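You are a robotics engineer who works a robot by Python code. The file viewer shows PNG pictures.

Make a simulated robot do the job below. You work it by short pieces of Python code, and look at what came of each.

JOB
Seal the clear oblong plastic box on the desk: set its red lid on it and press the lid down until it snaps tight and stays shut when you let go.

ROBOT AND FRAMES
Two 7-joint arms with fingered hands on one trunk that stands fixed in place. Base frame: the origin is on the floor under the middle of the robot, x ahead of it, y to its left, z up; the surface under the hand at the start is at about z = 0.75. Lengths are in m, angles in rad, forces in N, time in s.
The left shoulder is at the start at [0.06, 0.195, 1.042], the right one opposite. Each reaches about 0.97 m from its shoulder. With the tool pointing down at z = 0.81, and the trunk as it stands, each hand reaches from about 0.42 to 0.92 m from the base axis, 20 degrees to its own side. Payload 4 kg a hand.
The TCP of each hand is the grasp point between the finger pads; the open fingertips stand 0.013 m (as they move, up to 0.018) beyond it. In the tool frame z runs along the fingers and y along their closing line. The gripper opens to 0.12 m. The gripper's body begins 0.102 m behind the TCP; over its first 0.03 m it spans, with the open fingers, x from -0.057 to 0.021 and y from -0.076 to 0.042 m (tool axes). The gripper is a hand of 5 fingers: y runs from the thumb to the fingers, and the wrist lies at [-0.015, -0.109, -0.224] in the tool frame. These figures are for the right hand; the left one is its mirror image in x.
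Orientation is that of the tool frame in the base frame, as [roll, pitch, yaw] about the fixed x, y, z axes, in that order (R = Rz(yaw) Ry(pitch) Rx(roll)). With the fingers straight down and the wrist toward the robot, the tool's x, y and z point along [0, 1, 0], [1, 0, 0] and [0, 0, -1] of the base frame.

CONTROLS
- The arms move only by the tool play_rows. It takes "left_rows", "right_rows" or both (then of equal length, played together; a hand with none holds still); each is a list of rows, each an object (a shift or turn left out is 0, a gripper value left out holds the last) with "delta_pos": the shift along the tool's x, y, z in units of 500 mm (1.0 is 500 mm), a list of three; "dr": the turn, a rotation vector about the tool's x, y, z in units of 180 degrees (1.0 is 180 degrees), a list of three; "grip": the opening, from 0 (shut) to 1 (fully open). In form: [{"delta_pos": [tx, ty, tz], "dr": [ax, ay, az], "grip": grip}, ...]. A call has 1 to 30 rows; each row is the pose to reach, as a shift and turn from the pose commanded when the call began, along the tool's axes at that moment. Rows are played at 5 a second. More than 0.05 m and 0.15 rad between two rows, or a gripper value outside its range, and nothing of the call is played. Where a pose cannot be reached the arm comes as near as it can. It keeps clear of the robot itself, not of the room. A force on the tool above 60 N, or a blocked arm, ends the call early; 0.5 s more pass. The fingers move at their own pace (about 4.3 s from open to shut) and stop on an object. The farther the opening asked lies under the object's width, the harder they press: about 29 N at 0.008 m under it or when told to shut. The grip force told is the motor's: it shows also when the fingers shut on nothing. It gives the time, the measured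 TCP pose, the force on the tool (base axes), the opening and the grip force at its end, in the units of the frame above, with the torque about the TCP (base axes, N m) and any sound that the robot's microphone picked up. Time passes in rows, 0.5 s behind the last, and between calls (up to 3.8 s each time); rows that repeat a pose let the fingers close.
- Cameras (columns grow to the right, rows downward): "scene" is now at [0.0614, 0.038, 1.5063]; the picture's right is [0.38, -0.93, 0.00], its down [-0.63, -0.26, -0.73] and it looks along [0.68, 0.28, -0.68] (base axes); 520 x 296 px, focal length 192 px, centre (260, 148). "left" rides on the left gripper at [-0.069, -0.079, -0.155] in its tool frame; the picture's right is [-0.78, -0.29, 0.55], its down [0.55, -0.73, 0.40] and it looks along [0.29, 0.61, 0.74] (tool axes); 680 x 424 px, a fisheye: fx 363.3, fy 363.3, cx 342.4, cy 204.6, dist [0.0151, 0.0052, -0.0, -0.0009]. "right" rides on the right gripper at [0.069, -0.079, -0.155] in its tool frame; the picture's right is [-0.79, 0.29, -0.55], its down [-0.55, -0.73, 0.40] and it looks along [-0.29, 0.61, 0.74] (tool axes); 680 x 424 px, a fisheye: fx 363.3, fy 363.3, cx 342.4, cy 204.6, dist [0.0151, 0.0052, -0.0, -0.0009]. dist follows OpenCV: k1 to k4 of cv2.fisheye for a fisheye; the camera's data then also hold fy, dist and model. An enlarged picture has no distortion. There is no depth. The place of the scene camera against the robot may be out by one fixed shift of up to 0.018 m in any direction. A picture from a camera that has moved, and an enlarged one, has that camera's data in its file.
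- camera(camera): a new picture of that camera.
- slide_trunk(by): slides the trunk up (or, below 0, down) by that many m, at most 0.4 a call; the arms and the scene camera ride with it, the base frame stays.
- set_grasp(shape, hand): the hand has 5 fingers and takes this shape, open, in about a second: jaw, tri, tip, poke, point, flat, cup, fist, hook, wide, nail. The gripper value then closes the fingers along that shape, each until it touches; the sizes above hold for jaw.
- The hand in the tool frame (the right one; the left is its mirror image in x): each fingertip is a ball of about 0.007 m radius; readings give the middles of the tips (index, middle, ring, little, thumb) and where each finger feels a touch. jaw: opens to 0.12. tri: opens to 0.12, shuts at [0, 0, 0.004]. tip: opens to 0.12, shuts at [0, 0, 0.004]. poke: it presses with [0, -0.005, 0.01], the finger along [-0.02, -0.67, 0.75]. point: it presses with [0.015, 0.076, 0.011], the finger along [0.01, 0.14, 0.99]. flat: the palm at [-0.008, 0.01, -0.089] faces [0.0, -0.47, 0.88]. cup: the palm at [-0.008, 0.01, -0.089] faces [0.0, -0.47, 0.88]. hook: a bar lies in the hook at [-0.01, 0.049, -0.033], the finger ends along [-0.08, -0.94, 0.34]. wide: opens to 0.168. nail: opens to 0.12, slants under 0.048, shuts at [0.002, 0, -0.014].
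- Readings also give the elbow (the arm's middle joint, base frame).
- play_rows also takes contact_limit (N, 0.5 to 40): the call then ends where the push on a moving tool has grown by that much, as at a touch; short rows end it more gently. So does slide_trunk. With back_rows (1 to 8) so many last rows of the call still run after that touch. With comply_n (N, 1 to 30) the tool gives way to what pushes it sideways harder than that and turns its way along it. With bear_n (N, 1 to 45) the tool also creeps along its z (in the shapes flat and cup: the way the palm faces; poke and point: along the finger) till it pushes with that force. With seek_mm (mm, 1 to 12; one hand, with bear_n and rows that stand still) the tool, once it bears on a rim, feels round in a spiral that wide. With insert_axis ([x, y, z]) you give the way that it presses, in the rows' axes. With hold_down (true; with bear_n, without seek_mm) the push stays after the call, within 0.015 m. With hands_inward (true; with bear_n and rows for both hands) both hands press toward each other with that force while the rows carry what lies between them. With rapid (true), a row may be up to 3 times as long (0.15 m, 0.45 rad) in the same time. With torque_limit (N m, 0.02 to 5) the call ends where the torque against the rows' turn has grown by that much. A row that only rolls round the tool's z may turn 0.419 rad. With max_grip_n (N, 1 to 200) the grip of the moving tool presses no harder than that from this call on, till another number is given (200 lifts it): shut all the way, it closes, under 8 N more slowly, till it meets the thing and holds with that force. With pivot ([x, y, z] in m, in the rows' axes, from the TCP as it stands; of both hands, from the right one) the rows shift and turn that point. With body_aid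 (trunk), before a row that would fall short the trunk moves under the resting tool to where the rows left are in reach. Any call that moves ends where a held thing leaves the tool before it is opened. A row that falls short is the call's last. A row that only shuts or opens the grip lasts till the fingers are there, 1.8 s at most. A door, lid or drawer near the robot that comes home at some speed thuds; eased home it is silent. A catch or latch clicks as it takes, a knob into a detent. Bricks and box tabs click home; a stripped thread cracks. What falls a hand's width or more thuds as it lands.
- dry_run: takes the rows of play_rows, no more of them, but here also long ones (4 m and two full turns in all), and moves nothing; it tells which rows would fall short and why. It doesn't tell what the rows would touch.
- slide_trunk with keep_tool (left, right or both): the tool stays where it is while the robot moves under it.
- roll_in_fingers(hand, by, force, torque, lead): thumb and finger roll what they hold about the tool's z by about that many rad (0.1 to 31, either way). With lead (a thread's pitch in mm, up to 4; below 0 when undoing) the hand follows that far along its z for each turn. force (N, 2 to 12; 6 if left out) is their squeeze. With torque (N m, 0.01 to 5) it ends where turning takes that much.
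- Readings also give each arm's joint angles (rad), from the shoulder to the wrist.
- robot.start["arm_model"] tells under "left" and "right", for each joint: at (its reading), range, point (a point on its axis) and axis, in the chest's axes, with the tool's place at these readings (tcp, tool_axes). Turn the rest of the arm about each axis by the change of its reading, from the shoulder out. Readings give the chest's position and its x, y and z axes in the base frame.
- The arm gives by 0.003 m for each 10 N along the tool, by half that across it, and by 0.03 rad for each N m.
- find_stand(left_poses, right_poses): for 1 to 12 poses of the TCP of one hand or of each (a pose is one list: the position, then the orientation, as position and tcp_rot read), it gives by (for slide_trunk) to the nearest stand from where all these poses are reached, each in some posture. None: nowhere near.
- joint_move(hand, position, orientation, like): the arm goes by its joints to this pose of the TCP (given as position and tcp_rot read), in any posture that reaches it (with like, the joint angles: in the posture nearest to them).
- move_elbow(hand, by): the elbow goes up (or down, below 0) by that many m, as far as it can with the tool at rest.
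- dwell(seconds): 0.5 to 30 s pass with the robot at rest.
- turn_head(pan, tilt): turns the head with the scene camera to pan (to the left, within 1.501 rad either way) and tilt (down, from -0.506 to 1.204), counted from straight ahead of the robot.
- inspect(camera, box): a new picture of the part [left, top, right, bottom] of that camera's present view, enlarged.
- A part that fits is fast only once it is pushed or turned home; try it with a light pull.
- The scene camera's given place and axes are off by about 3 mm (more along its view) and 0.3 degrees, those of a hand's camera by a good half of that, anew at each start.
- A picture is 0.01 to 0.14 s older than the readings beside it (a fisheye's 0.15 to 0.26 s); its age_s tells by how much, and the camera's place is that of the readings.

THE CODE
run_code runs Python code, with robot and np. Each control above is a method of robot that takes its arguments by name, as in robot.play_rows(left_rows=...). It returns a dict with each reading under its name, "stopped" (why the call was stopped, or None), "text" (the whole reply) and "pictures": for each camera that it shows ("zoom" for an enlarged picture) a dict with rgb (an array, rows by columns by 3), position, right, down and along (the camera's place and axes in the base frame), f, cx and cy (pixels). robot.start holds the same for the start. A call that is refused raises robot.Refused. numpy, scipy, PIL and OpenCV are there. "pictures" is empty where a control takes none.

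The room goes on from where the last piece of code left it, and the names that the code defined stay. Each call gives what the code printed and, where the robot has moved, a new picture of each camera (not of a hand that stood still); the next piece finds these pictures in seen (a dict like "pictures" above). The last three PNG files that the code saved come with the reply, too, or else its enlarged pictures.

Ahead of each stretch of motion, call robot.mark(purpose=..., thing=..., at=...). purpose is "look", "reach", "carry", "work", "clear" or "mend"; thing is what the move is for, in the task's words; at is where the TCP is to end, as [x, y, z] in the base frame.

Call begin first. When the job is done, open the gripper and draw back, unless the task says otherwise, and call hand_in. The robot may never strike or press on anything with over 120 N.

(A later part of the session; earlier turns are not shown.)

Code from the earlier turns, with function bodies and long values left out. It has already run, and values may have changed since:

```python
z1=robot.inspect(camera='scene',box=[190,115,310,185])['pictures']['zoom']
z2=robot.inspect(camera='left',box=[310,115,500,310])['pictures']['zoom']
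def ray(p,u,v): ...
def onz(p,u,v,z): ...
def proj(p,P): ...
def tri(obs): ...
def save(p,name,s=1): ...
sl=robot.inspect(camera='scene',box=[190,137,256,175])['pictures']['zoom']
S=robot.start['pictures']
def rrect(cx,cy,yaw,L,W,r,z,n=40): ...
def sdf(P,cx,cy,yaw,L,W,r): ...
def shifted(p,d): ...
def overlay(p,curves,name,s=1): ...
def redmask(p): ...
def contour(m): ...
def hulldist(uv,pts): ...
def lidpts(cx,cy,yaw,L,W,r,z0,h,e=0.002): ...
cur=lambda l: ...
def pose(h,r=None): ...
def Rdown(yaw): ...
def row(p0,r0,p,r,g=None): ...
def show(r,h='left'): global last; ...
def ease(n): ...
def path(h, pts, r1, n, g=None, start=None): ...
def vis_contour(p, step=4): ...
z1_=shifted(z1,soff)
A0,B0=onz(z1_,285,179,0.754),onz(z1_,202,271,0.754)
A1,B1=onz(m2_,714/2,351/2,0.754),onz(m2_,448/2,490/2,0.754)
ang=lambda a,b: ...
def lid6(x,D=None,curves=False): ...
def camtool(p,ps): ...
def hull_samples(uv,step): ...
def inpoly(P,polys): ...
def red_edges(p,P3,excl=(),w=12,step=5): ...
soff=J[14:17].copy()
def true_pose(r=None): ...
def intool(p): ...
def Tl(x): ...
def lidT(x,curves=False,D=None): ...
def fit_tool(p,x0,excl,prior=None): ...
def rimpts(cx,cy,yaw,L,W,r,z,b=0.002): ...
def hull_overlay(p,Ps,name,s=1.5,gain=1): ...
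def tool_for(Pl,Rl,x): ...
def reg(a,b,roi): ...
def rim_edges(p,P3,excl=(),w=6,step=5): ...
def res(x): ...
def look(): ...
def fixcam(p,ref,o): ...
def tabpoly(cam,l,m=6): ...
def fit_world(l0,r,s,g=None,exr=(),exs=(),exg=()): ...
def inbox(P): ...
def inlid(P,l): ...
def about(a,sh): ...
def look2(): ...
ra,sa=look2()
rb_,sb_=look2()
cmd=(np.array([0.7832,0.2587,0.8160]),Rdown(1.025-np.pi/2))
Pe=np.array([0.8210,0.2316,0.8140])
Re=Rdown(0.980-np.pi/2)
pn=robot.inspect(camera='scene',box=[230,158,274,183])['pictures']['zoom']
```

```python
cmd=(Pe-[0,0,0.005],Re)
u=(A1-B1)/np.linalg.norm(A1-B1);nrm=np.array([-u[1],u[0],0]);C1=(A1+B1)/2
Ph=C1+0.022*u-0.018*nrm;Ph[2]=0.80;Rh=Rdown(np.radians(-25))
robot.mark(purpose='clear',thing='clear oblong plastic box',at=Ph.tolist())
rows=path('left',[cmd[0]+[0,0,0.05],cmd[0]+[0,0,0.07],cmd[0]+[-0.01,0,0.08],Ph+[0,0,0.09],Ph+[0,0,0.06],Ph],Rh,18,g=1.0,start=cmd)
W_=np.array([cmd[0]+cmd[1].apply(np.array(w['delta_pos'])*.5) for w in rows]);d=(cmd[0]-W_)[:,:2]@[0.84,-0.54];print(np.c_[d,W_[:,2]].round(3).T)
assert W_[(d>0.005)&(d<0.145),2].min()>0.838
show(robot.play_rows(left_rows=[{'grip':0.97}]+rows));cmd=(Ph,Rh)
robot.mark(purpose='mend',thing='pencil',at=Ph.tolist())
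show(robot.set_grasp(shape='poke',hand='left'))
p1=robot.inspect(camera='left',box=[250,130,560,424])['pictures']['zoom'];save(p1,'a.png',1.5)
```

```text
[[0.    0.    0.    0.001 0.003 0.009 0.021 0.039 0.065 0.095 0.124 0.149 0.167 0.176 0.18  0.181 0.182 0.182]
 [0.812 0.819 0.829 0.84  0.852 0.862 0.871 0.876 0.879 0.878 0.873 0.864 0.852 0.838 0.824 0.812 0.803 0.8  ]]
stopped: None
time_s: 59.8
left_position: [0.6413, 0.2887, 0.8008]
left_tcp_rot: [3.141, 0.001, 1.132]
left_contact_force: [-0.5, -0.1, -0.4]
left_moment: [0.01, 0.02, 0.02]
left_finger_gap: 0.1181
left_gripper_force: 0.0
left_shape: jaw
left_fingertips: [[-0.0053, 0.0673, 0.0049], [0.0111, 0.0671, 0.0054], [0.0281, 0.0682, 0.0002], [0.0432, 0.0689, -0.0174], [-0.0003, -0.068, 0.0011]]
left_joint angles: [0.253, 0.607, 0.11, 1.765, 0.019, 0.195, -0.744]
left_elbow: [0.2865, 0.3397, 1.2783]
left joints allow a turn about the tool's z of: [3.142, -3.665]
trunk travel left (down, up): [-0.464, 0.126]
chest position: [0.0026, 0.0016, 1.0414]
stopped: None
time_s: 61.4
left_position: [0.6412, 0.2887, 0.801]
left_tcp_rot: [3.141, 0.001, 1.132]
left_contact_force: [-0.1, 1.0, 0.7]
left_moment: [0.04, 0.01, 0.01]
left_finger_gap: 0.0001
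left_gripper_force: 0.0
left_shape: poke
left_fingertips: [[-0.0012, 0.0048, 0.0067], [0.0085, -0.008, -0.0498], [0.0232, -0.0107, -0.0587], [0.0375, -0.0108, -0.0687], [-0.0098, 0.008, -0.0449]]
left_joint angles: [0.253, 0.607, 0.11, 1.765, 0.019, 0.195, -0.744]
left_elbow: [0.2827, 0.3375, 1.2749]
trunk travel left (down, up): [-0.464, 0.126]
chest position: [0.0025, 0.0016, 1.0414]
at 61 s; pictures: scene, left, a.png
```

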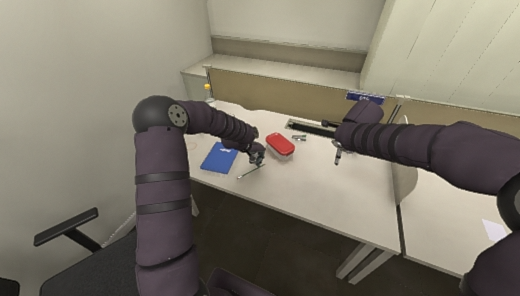

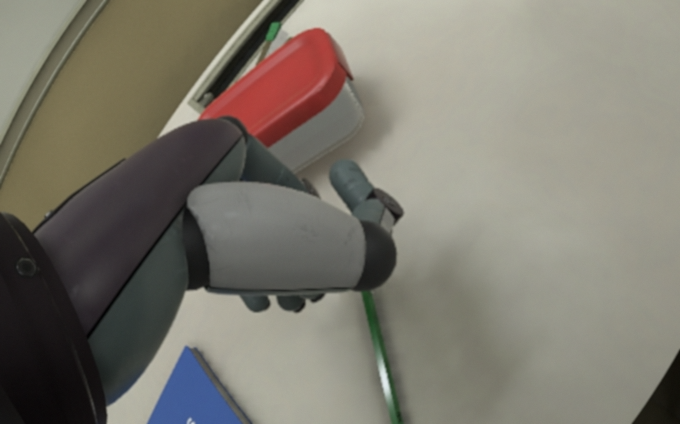

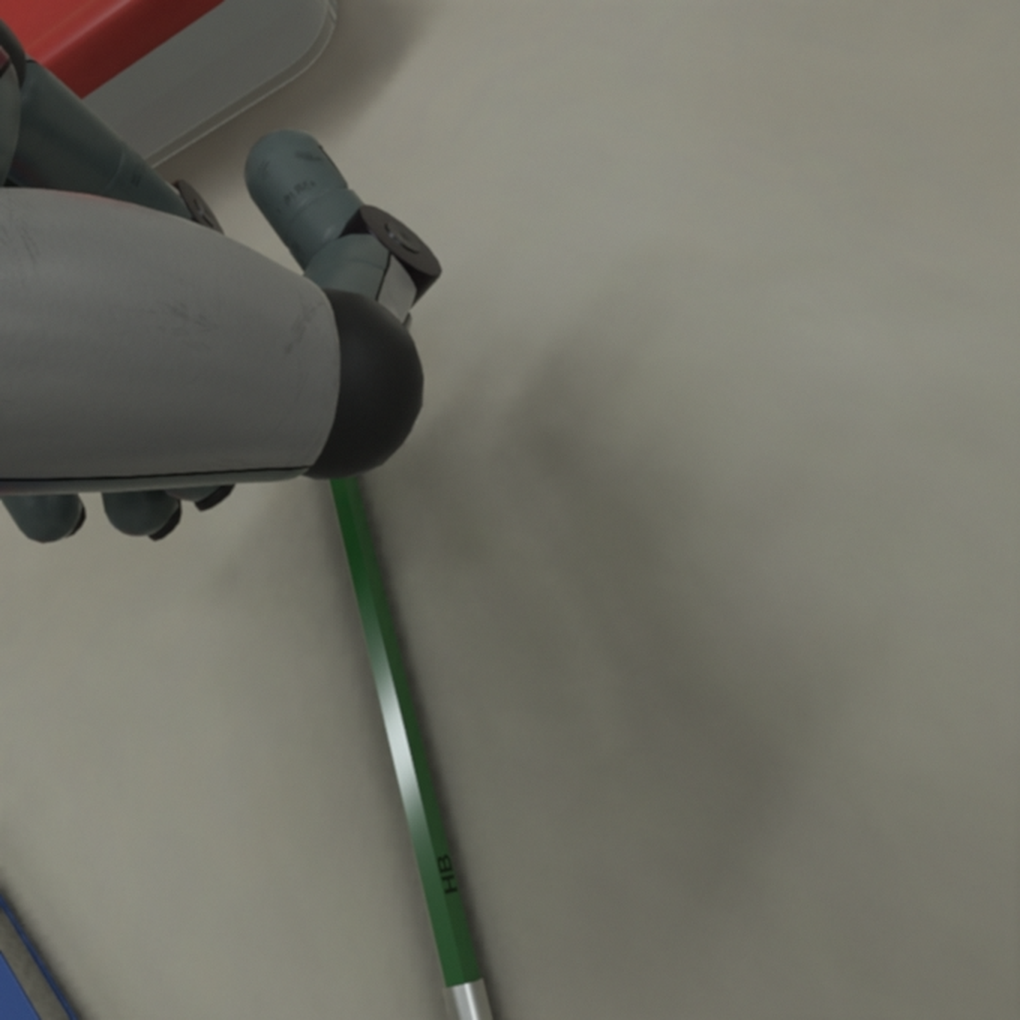

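```python
Pd=np.r_[cmd[0][:2],0.7657];Pp=Pd+cmd[1].apply([0.0415,0,0])
robot.mark(purpose='mend',thing='pencil',at=Pp.tolist())
r=robot.play_rows(left_rows=path('left',[Pd],cmd[1],7,start=cmd),contact_limit=2.5);show(r)
if r['stopped'] is None:
    cmd=(Pd,cmd[1])
    r=robot.play_rows(left_rows=path('left',[Pp],cmd[1],11,start=cmd),contact_limit=4);show(r);cmd=(Pp,cmd[1])
def look3():
    a=robot.inspect(camera='left',box=[300,200,560,424])['pictures']['zoom'];save(a,'a.png',1.5)
    b=robot.inspect(camera='scene',box=[222,150,278,182])['pictures']['zoom'];save(b,'b.png',2);return a,b
p2,q2=look3()
```

```text
stopped: None
time_s: 63.4
left_position: [0.6405, 0.2883, 0.7641]
left_tcp_rot: [3.141, 0.001, 1.132]
left_contact_force: [0.0, -0.2, -0.7]
left_moment: [0.01, 0.02, 0.03]
left_finger_gap: 0.0001
left_gripper_force: 0.0
left_shape: poke
left_fingertips: [[-0.0007, 0.0002, 0.005], [0.0075, -0.0072, -0.0563], [0.0233, -0.0098, -0.0647], [0.0371, -0.011, -0.0725], [-0.0071, 0.0045, -0.0469]]
left_joint angles: [0.297, 0.675, 0.133, 1.756, 0.012, 0.14, -0.773]
left_elbow: [0.2996, 0.3459, 1.2536]
left joints allow a turn about the tool's z of: [3.142, -3.665]
trunk travel left (down, up): [-0.464, 0.126]
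chest position: [0.0026, 0.0016, 1.0414]
stopped: None
time_s: 66.0
left_position: [0.6578, 0.3263, 0.7661]
left_tcp_rot: [3.141, 0.001, 1.132]
left_contact_force: [-0.2, -0.3, 0.4]
left_moment: [-0.01, 0.01, 0.04]
left_finger_gap: 0.0001
left_gripper_force: 0.0
left_shape: poke
left_fingertips: [[-0.0007, 0.0002, 0.005], [0.0075, -0.0072, -0.0563], [0.0233, -0.0098, -0.0647], [0.0371, -0.011, -0.0725], [-0.0071, 0.0045, -0.0469]]
left_joint angles: [0.391, 0.709, 0.192, 1.644, -0.017, 0.229, -0.81]
left_elbow: [0.3003, 0.363, 1.2405]
left joints allow a turn about the tool's z of: [2.094, -3.316]
trunk travel left (down, up): [-0.464, 0.126]
chest position: [0.0026, 0.0017, 1.0414]
at 66 s; pictures: scene, left, a.png, b.png
```

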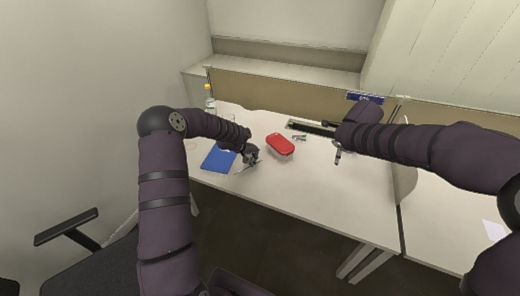

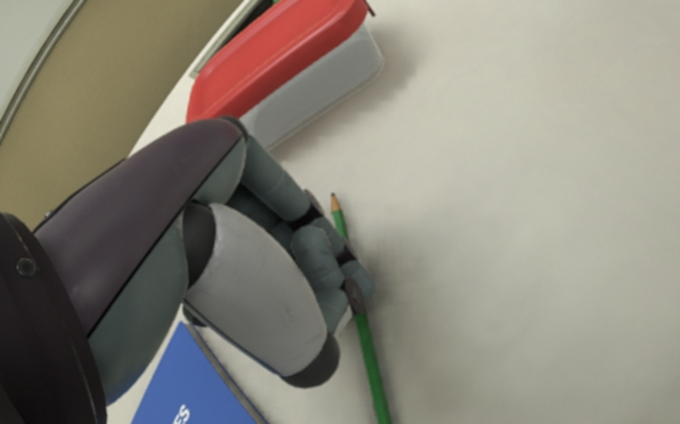

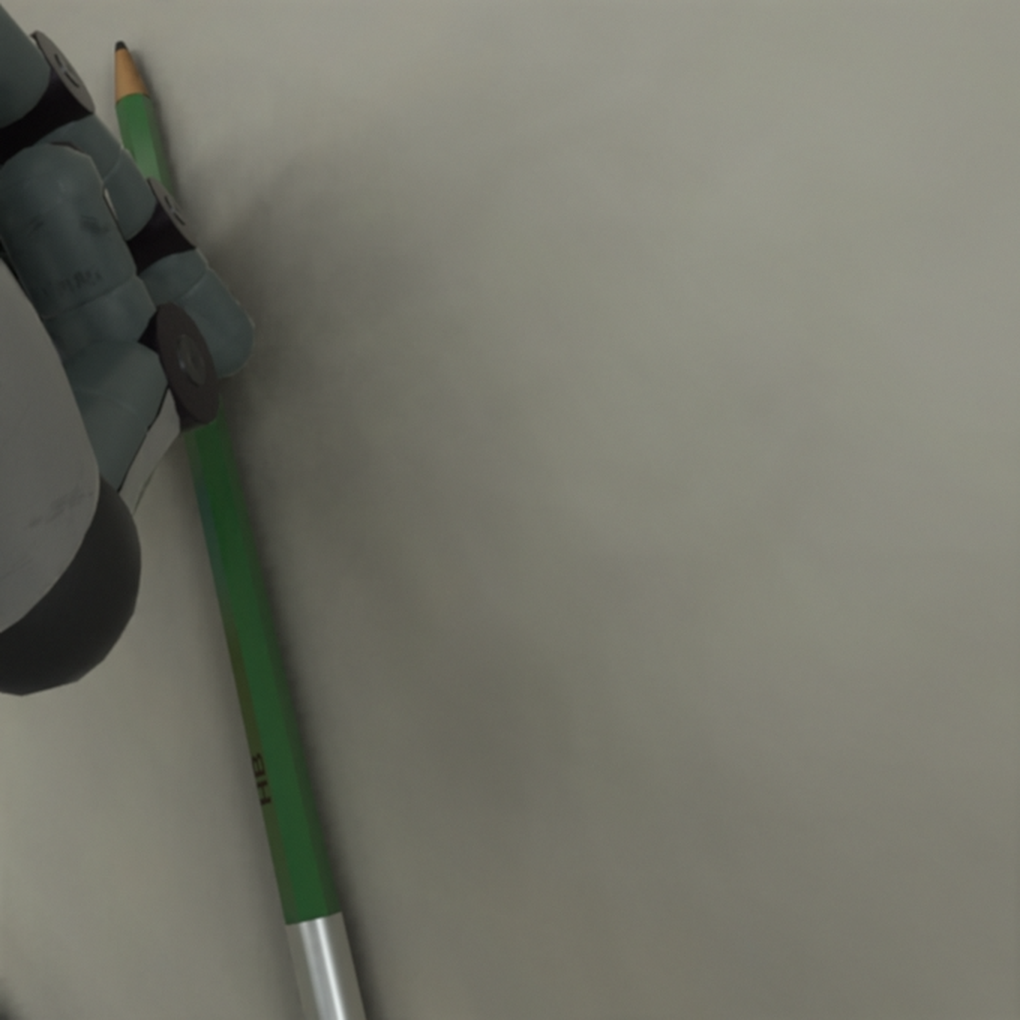

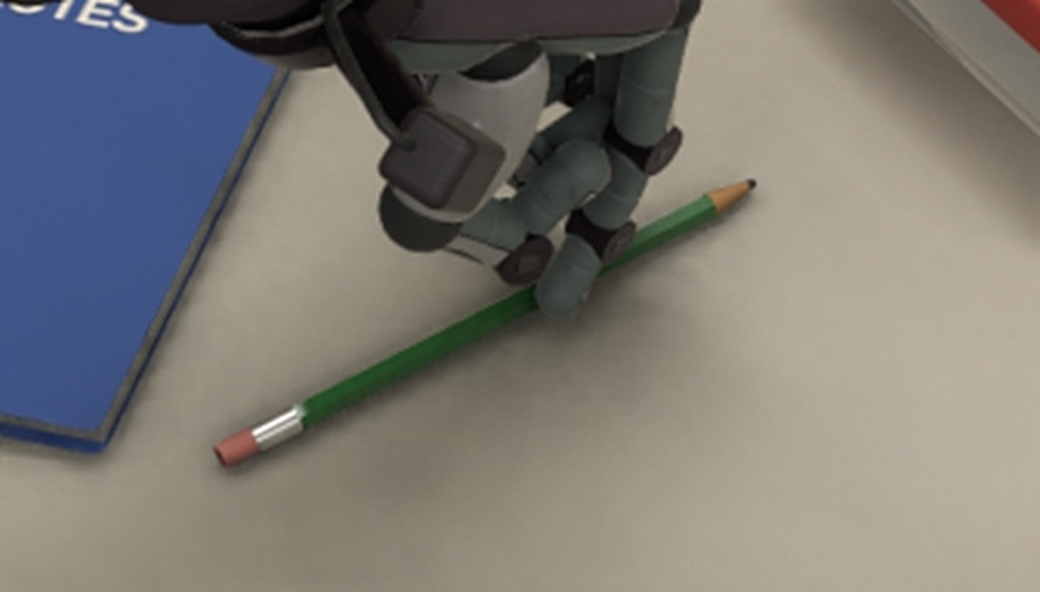

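```python
q2_=shifted(q2,soff)
A2,B2=onz(q2_,756/2,182/2,0.754),onz(q2_,220/2,456/2,0.754);print(A2,B2,ang(A2,B2),np.linalg.norm(A2-B2),'centre off',(A2+B2-A0-B0)/2,'ends off',np.linalg.norm(A2-A0),np.linalg.norm(B2-B0),'moved',(A2-A1)@nrm,(B2-B1)@nrm)
a_,b_=onz(p2,120/1.5,42/1.5,0.754),onz(p2,314/1.5,919/1.5,0.754);print(a_,b_,ang(a_,b_))
hb=onz(p2,270/1.5,778/1.5,0.754);uv=proj(seen['left'],hb)[0];print(uv)
h2=robot.inspect(camera='left',box=[int(uv[0])-30,364,int(uv[0])+30,424])['pictures']['zoom'];hull_overlay(h2,[],'a.png',1,1.5)
def viewang(cam,P,u):
    v=np.array(cam['position'])-P;n=np.array([-u[1],u[0],0]);return np.degrees(np.arctan2(v@n,v[2]))
u2=(A2-B2)/np.linalg.norm(A2-B2);u0=(A0-B0)/np.linalg.norm(A0-B0)
print('view angles (+ = left): hand',viewang(p2,hb,u2),'scene',viewang(q2_,hb,u2),'start scene',viewang(z1_,B0,u0),'start hand',viewang(z2,B0,u0))
save(np.asarray(S['left']['rgb'])[160:215,495:550],'b.png',12)
```

```text
[0.7229 0.2937 0.754 ] [0.5757 0.3885 0.754 ] -32.772763862689686 0.17504868674780286 centre off [ 0.0082 -0.0093 -0.    ] ends off 0.04186170393860293 0.030398547347505005 moved 0.031273903025747056 0.030739499736035177
[0.7213 0.2933 0.754 ] [0.5946 0.3743 0.754 ] -32.562415428903314
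[378.1498 409.3007]
view angles (+ = left): hand -28.09810748409137 scene -37.44328563459591 start scene -28.560938085380403 start hand 3.9475999320658164
at 66 s; pictures: a.png, b.png
```

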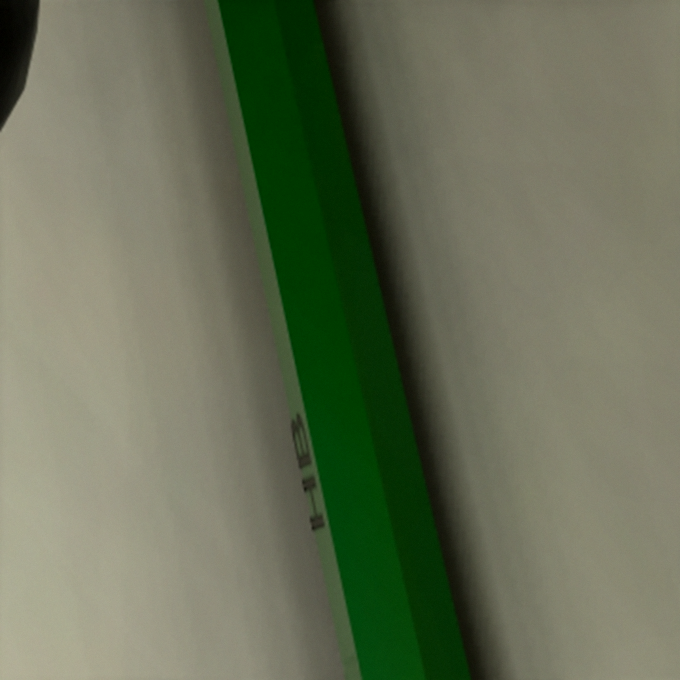

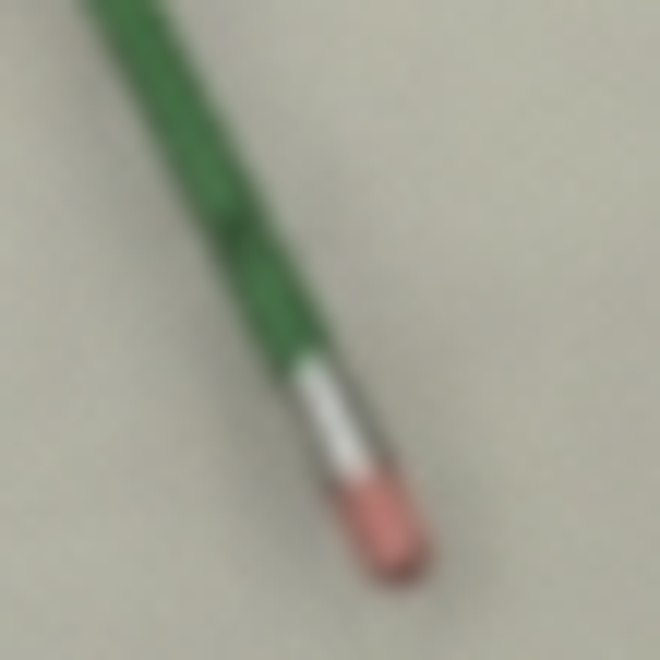

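```python
n2=np.array([-u2[1],u2[0],0])
wp=[(-0.0015,0.002),(-0.001,0.007),(0.003,0.012),(0.010,0.014),(0.017,0.013),(0.022,0.009),(0.0235,0.004),(0.023,0.001),(0.0215,0),(0.0195,0),(0.0175,0),(0.0157,0),(0.0144,0),(0.0137,0)]
pts=[cmd[0]+a*n2+[0,0,z] for a,z in wp]
robot.mark(purpose='mend',thing='pencil',at=pts[-1].tolist())
show(robot.play_rows(left_rows=[row(*cmd,p,cmd[1]) for p in pts],contact_limit=4));cmd=(pts[-1],cmd[1])
p3,q3=look3()
h3=robot.inspect(camera='left',box=[380,364,440,424])['pictures']['zoom'];save(h3,'c.png')
```

```text
stopped: None
time_s: 69.8
left_position: [0.6657, 0.3386, 0.7646]
left_tcp_rot: [3.141, 0.001, 1.132]
left_contact_force: [0.5, -1.3, 0.0]
left_moment: [-0.01, 0.02, -0.01]
left_finger_gap: 0.0001
left_gripper_force: 0.1
left_shape: poke
left_fingertips: [[-0.0008, 0.0, 0.0047], [0.0075, -0.0072, -0.0563], [0.0233, -0.0098, -0.0647], [0.0371, -0.011, -0.0725], [-0.0071, 0.0045, -0.0469]]
left_joint angles: [0.417, 0.73, 0.208, 1.593, -0.028, 0.262, -0.82]
left_elbow: [0.307, 0.3723, 1.2292]
left joints allow a turn about the tool's z of: [1.745, -3.142]
trunk travel left (down, up): [-0.464, 0.126]
chest position: [0.0026, 0.0017, 1.0414]
at 70 s; pictures: scene, left, a.png, b.png, c.png
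```

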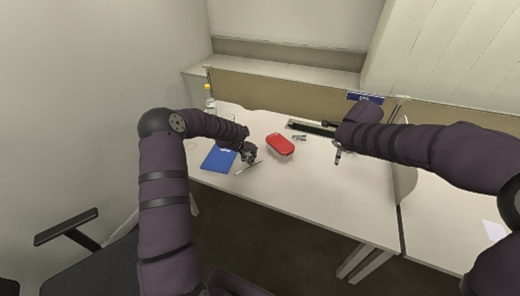

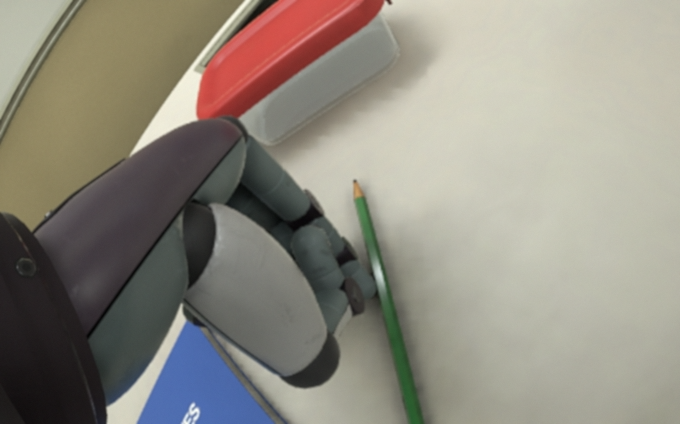

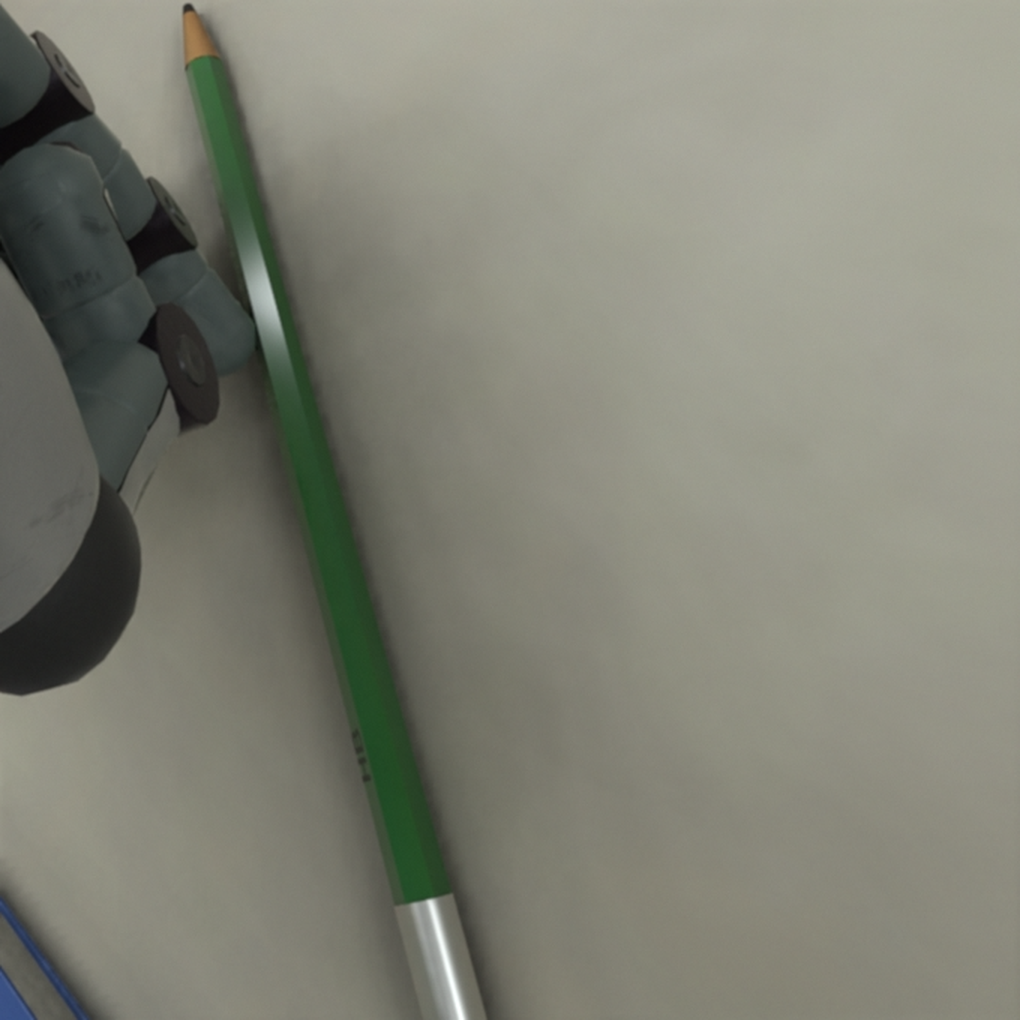

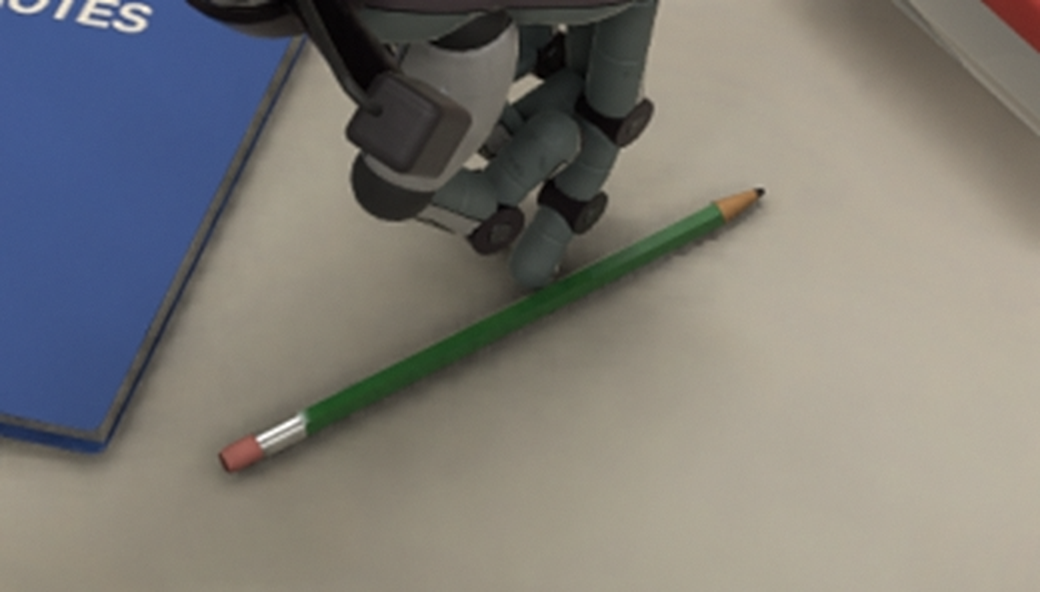

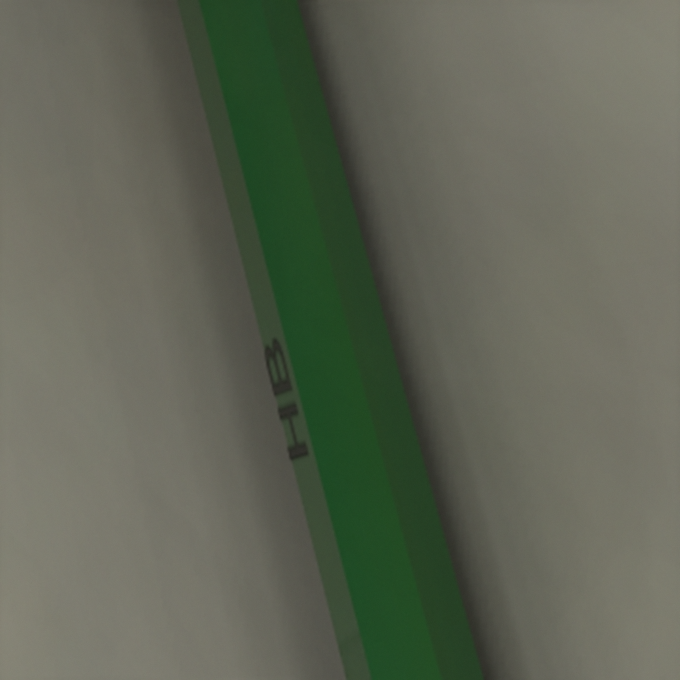

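```python
q=intool(p3);a_,b_=onz(q,188/1.5,5/1.5,0.0113),onz(q,424/1.5,900/1.5,0.0113)
tipc=np.array([-0.0008,0,0.0048]);ut=(a_-b_)/np.linalg.norm(a_-b_);nt=np.array([ut[1],-ut[0],0]);off=(a_-tipc)@nt
print(a_,b_,nt,off,'tip px',proj(q,tipc)*1.5)
q3_=shifted(q3,soff);A3,B3=onz(q3_,764/2,190/2,0.754),onz(q3_,225/2,462/2,0.754);print(ang(A3,B3),np.linalg.norm(A3-A0),np.linalg.norm(B3-B0))
f3=robot.inspect(camera='left',box=[335,250,405,320])['pictures']['zoom']
sp=np.random.randn(2000,3);sp=sp/np.linalg.norm(sp,axis=1)[:,None]*0.007+tipc
hull_overlay(intool(f3),[sp],'a.png',1,1.3)
```

```text
[-0.0187  0.069   0.0113] [ 0.0019 -0.0795  0.0113] [0.9905 0.1374 0.    ] -0.008253397743775596 tip px [[212.3351 335.3706]]
-33.206453815805 0.04522817559840186 0.027969779477810416
at 70 s; pictures: a.png
```

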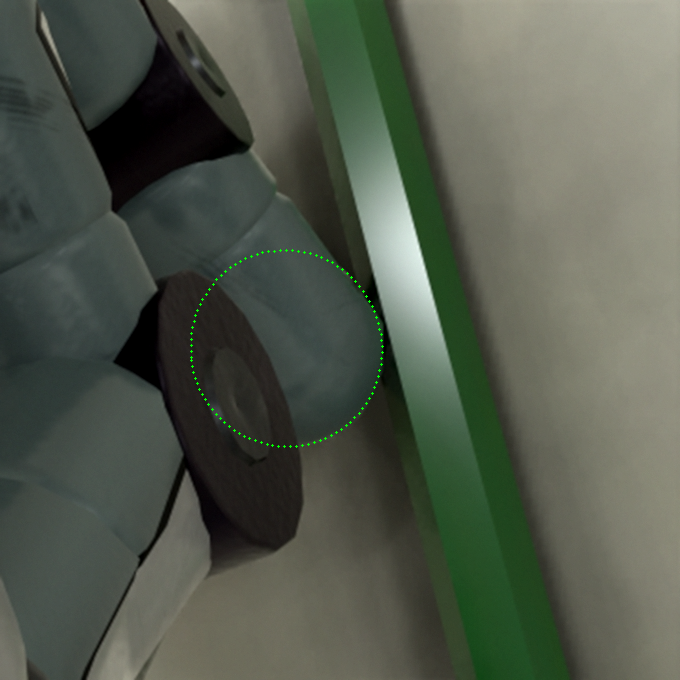

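```python
wp=[(0.001,0.003),(-0.001,0.007),(-0.005,0.0085),(-0.0068,0.007),(-0.0068,0.005),(-0.0068,0.0038),(-0.0068,0.003)]
pts=[cmd[0]+a*n2+[0,0,z] for a,z in wp]
robot.mark(purpose='mend',thing='pencil',at=(pts[-1]-0.006*n2).tolist())
r=robot.play_rows(left_rows=[row(*cmd,p,cmd[1]) for p in pts],contact_limit=8);show(r);cmd=(pts[-1],cmd[1])
if r['stopped'] is None and 'left_touch' in r:
    P_=cmd[0]-0.0055*n2
    show(robot.play_rows(left_rows=path('left',[P_],cmd[1],5,start=cmd)));cmd=(P_,cmd[1])
p4,q4=look3()
h4=robot.inspect(camera='left',box=[360,364,420,424])['pictures']['zoom'];save(h4,'c.png')
```

```text
stopped: None
time_s: 71.7
left_position: [0.662, 0.3319, 0.7697]
left_tcp_rot: [3.141, 0.001, 1.132]
left_contact_force: [-0.3, -1.0, 1.8]
left_moment: [-0.01, 0.01, 0.01]
left_finger_gap: 0.0001
left_gripper_force: 0.1
left_shape: poke
left_fingertips: [[-0.0008, 0.0, 0.0047], [0.0075, -0.0072, -0.0563], [0.0233, -0.0098, -0.0647], [0.0371, -0.011, -0.0725], [-0.0071, 0.0045, -0.0469]]
left_touch: [[-0.0021, 0.0005, 0.0121], -, -, -, -]
left_joint angles: [0.403, 0.709, 0.201, 1.625, -0.023, 0.248, -0.812]
left_elbow: [0.2996, 0.3656, 1.2367]
left joints allow a turn about the tool's z of: [1.92, -3.316]
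trunk travel left (down, up): [-0.464, 0.126]
chest position: [0.0025, 0.0016, 1.0414]
stopped: None
time_s: 73.3
left_position: [0.6591, 0.3267, 0.7701]
left_tcp_rot: [3.141, 0.001, 1.132]
left_contact_force: [0.0, -0.7, 3.8]
left_moment: [0.02, 0.01, 0.04]
left_finger_gap: 0.0001
left_gripper_force: 0.1
left_shape: poke
left_fingertips: [[-0.0008, 0.0, 0.0047], [0.0075, -0.0072, -0.0563], [0.0233, -0.0098, -0.0647], [0.0371, -0.011, -0.0725], [-0.0071, 0.0045, -0.0469]]
left_touch: [[0.0008, -0.0013, 0.012], -, -, -, -]
left_joint angles: [0.393, 0.705, 0.194, 1.639, -0.021, 0.237, -0.806]
left_elbow: [0.2988, 0.3627, 1.241]
left joints allow a turn about the tool's z of: [2.094, -3.316]
trunk travel left (down, up): [-0.464, 0.126]
chest position: [0.0023, 0.0016, 1.0414]
at 73 s; pictures: scene, left, a.png, b.png, c.png
```

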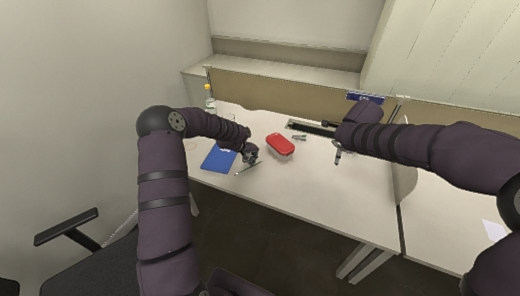

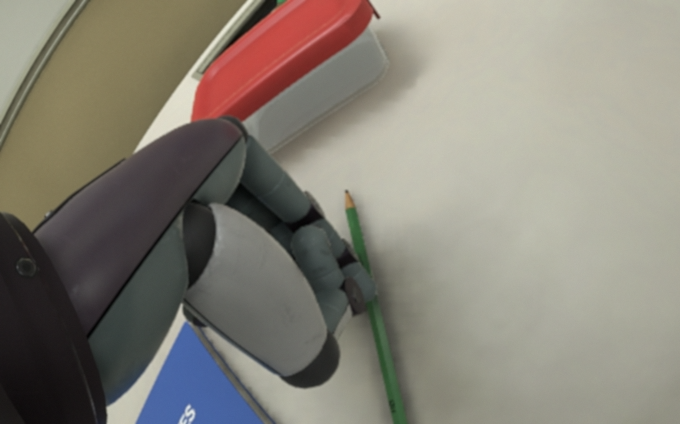

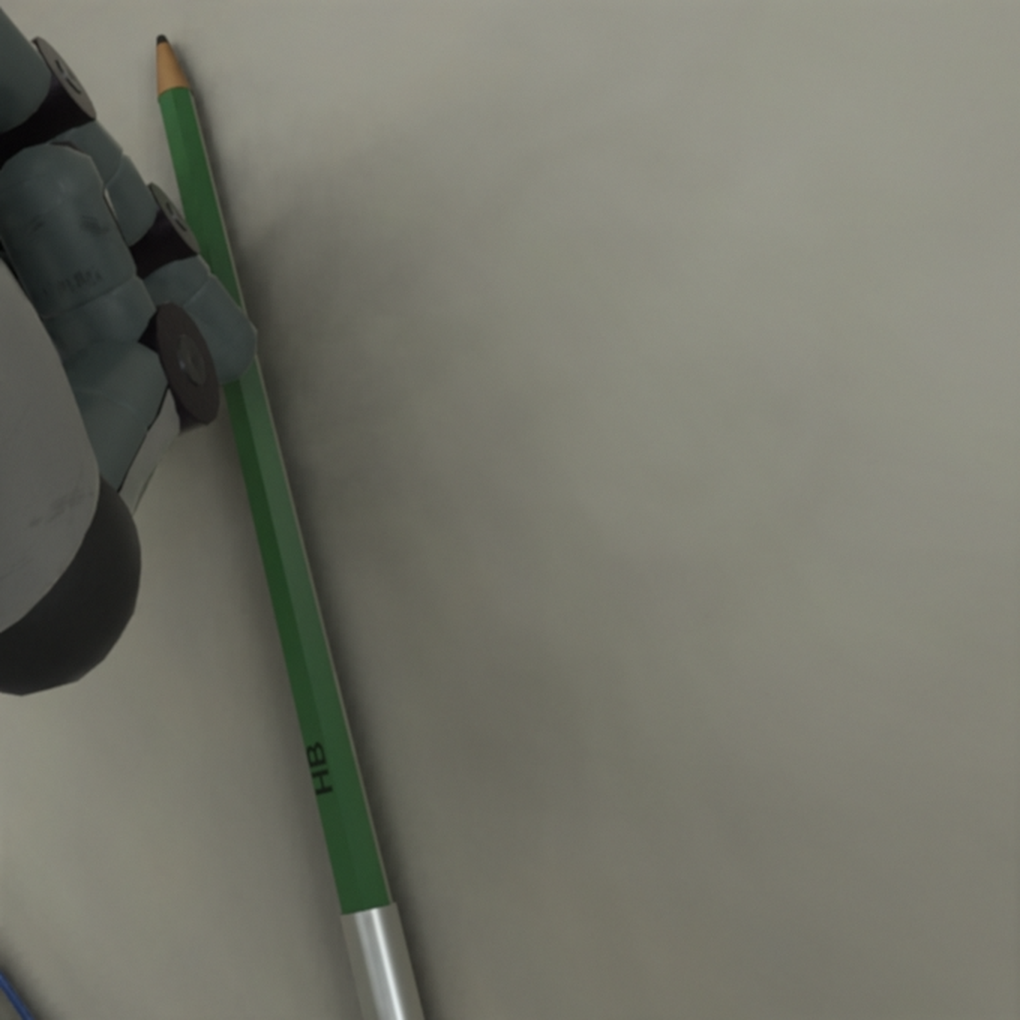

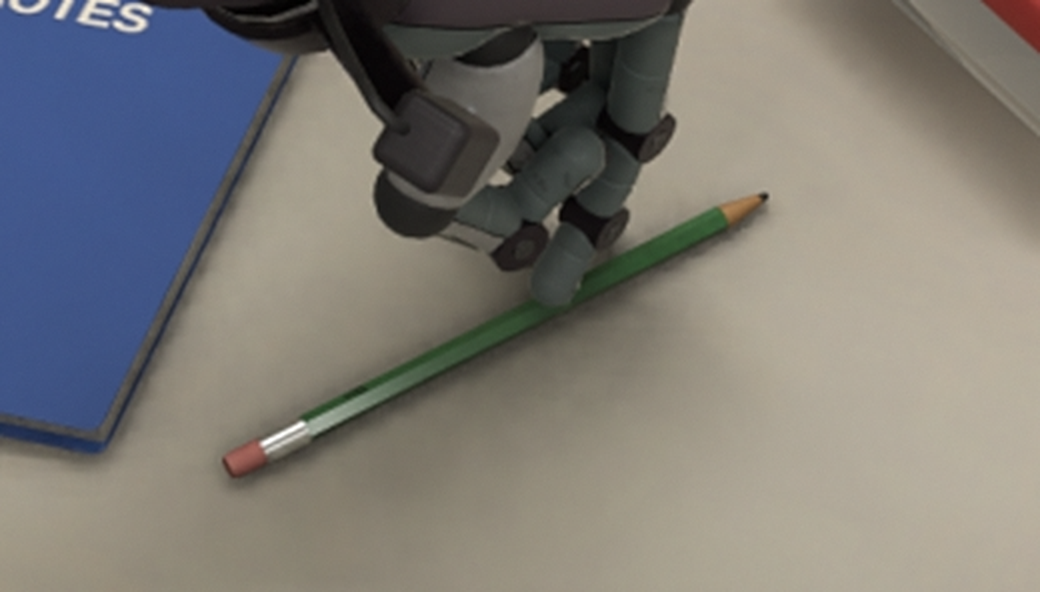

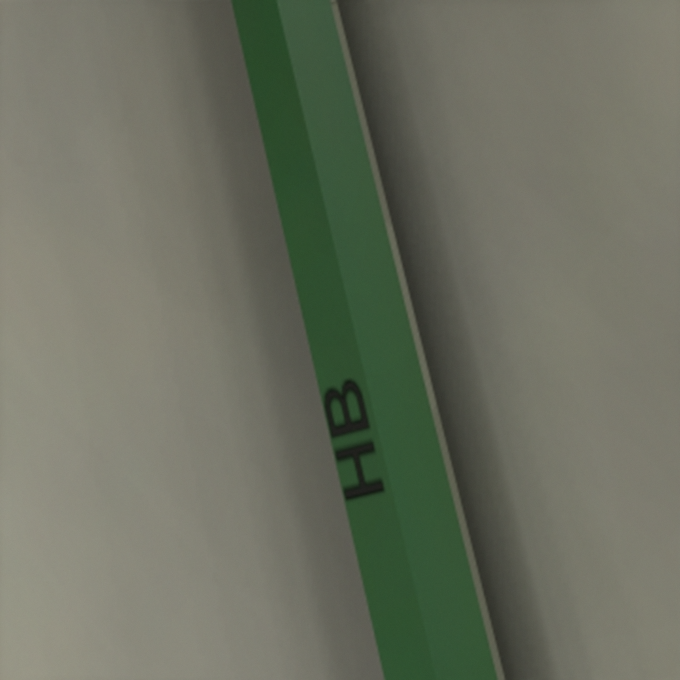

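```python
P_=cmd[0]-0.0013*n2
pts=[cmd[0]-0.0007*n2,P_]+[P_+[0,0,z] for z in(0.001,0.003,0.007,0.015,0.027,0.038,0.044)]
robot.mark(purpose='clear',thing='pencil',at=pts[-1].tolist())
show(robot.play_rows(left_rows=[row(*cmd,p,cmd[1]) for p in pts]));cmd=(pts[-1],cmd[1])
q5=robot.inspect(camera='scene',box=[222,150,278,182])['pictures']['zoom'];save(q5,'b.png',2)
h5=robot.inspect(camera='left',box=[370,364,430,424])['pictures']['zoom'];save(h5,'c.png')
b5=robot.inspect(camera='left',box=[190,0,420,170])['pictures']['zoom'];save(b5,'a.png',1.5)
print(viewang(h5,hb-0.006*n2,u2))
```

```text
stopped: None
time_s: 75.7
left_position: [0.657, 0.3263, 0.8126]
left_tcp_rot: [3.141, 0.001, 1.132]
left_contact_force: [0.6, 0.6, -0.4]
left_moment: [0.0, -0.03, 0.01]
left_finger_gap: 0.0001
left_gripper_force: 0.0
left_shape: poke
left_fingertips: [[0.0004, 0.0002, 0.0046], [0.0075, -0.0072, -0.0563], [0.0233, -0.0098, -0.0647], [0.0371, -0.011, -0.0725], [-0.0071, 0.0045, -0.0469]]
left_joint angles: [0.356, 0.621, 0.178, 1.656, -0.019, 0.298, -0.768]
left_elbow: [0.2831, 0.3588, 1.2664]
left joints allow a turn about the tool's z of: [2.094, -3.316]
trunk travel left (down, up): [-0.464, 0.126]
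chest position: [0.0026, 0.0017, 1.0414]
-20.770122338876533
at 76 s; pictures: scene, left, b.png, c.png, a.png
```

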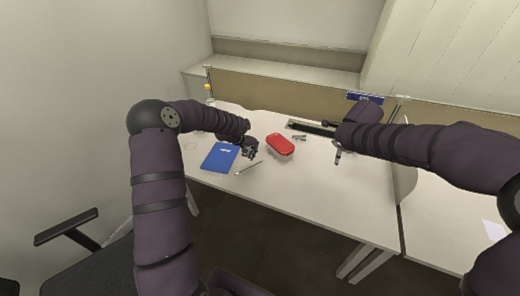

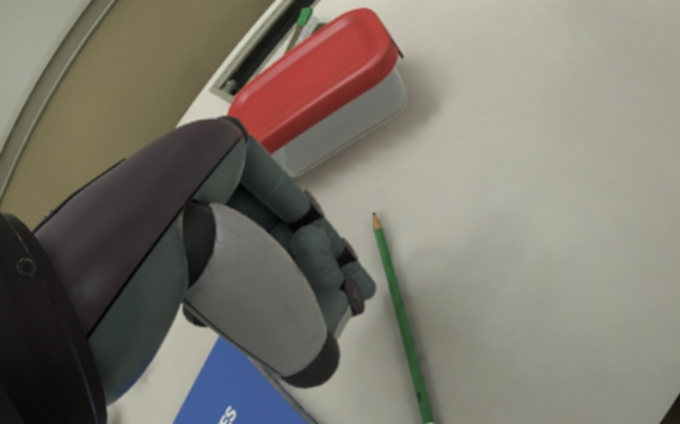

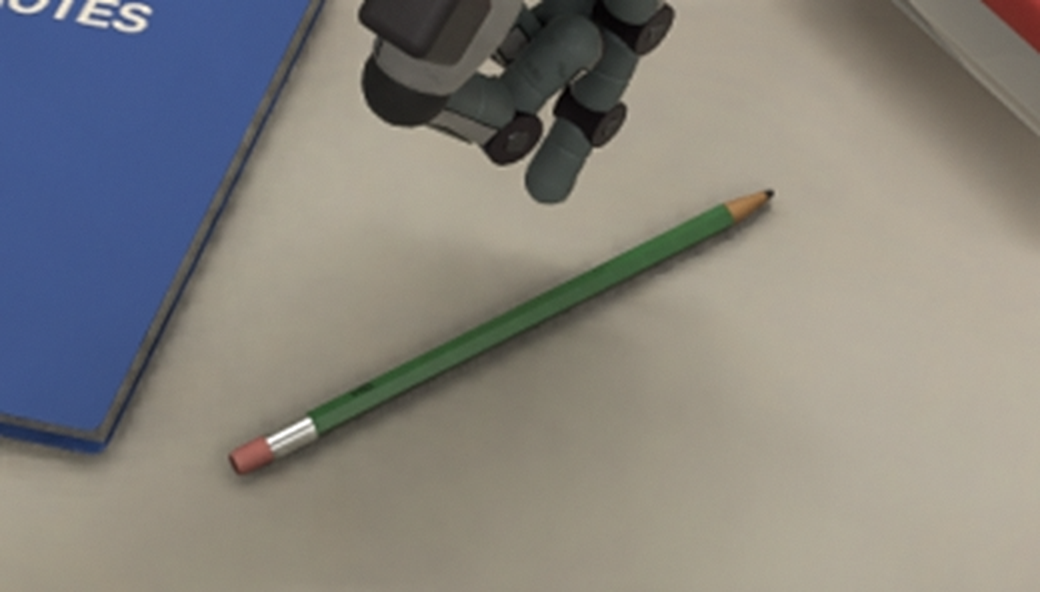

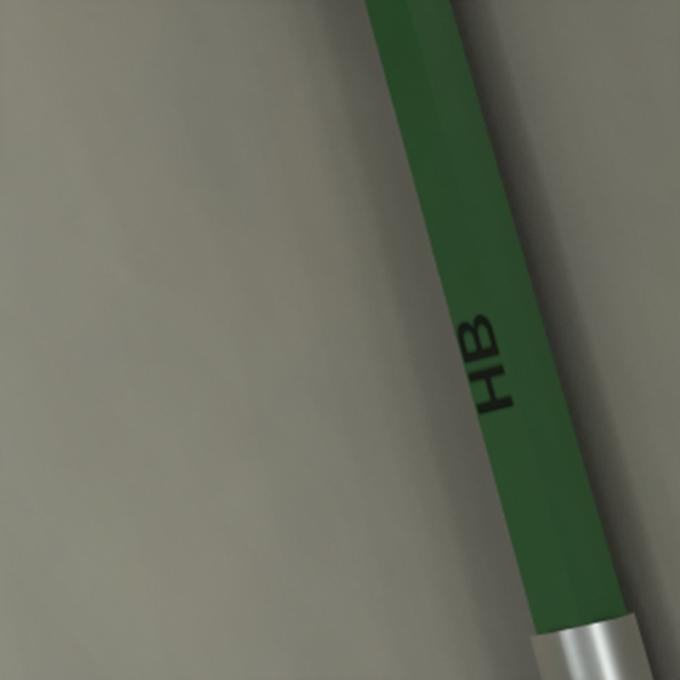

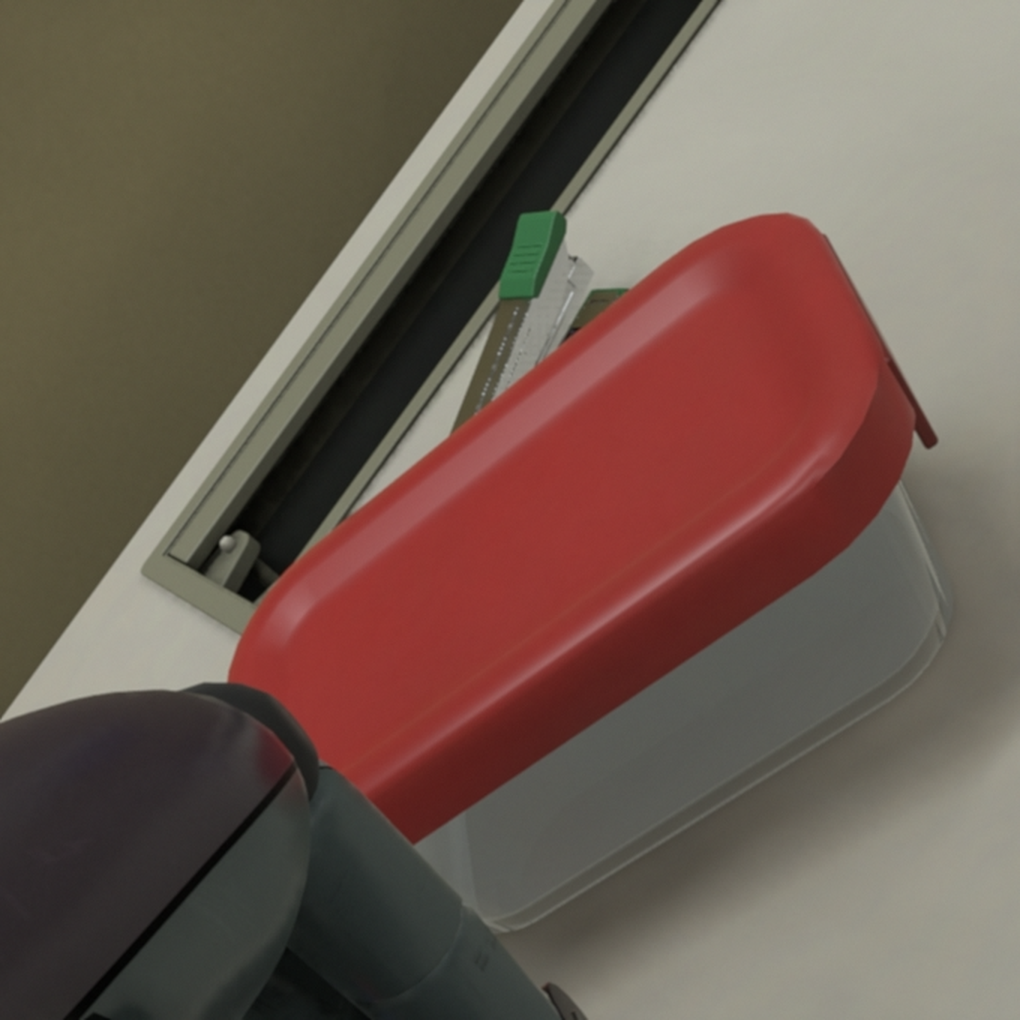

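```python
Pf=np.array([0.55,0.43,0.95]);Rf=Rdown(np.radians(-12))
robot.mark(purpose='clear',thing='clear oblong plastic box',at=Pf.tolist())
show(robot.play_rows(left_rows=path('left',[cmd[0]+[-0.02,0.02,0.09],Pf],Rf,10,start=cmd)))
show(robot.set_grasp(shape='jaw',hand='left'))
rF=robot.inspect(camera='right',box=[35,5,160,160])['pictures']['zoom'];sF=robot.inspect(camera='scene',box=[254,130,310,162])['pictures']['zoom']
lF,cR,cS=fit_world([0.8221,0.2336,0.8002,0,0,1.0],rF,sF)
zF=robot.inspect(camera='scene',box=[190,115,310,185])['pictures']['zoom']
save(np.vstack([z1['rgb'],zF['rgb']]),'a.png',1.8);save(rF,'b.png')
q5_=shifted(q5,soff);A5,B5=onz(q5_,774/2,192/2,0.754),onz(q5_,235/2,465/2,0.754)
print('pencil: turn',ang(A5,B5)-ang(A0,B0),'middle',np.linalg.norm(A5+B5-A0-B0)/2,'ends',np.linalg.norm(A5-A0),np.linalg.norm(B5-B0))
```

```text
stopped: None
time_s: 78.1
left_position: [0.5483, 0.429, 0.9502]
left_tcp_rot: [3.139, -0.001, 1.362]
left_contact_force: [0.3, -0.2, -0.2]
left_moment: [-0.01, -0.02, 0.01]
left_finger_gap: 0.0001
left_gripper_force: 0.0
left_shape: poke
left_fingertips: [[0.0004, 0.0002, 0.0046], [0.0075, -0.0072, -0.0563], [0.0233, -0.0098, -0.0647], [0.0371, -0.011, -0.0725], [-0.0071, 0.0045, -0.0469]]
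left_joint angles: [0.429, 0.173, 0.087, 1.836, 0.093, 0.478, -0.744]
left_elbow: [0.1473, 0.3481, 1.3468]
left joints allow a turn about the tool's z of: [2.967, -0.175]
trunk travel left (down, up): [-0.464, 0.126]
chest position: [0.0013, 0.0015, 1.0421]
stopped: None
time_s: 79.0
left_position: [0.5479, 0.4291, 0.9502]
left_tcp_rot: [3.141, -0.001, 1.362]
left_contact_force: [-0.1, 0.0, 0.3]
left_moment: [-0.03, 0.03, 0.02]
left_finger_gap: 0.1125
left_gripper_force: 0.0
left_shape: jaw
left_fingertips: [[-0.0061, 0.0646, 0.0044], [0.0107, 0.0591, 0.0054], [0.0267, 0.0622, 0.0006], [0.0444, 0.0584, -0.0142], [-0.0003, -0.0637, 0.0027]]
left_joint angles: [0.429, 0.173, 0.087, 1.836, 0.093, 0.48, -0.744]
left_elbow: [0.1473, 0.3481, 1.3468]
trunk travel left (down, up): [-0.464, 0.126]
chest position: [0.0013, 0.0015, 1.0421]
lid [ 0.8209  0.233   0.8003  0.001  -0.0007  1.0073] fit 0.18 [0. 0. 0.] 
 in box frame [-0.0012  0.0007 -0.006 ] yaw 0.0078
pencil: turn -23.202158322015464 middle 0.016412561883241503 ends 0.048158199962707544 0.025919295124037862
at 79 s; pictures: scene, left, a.png, b.png
```

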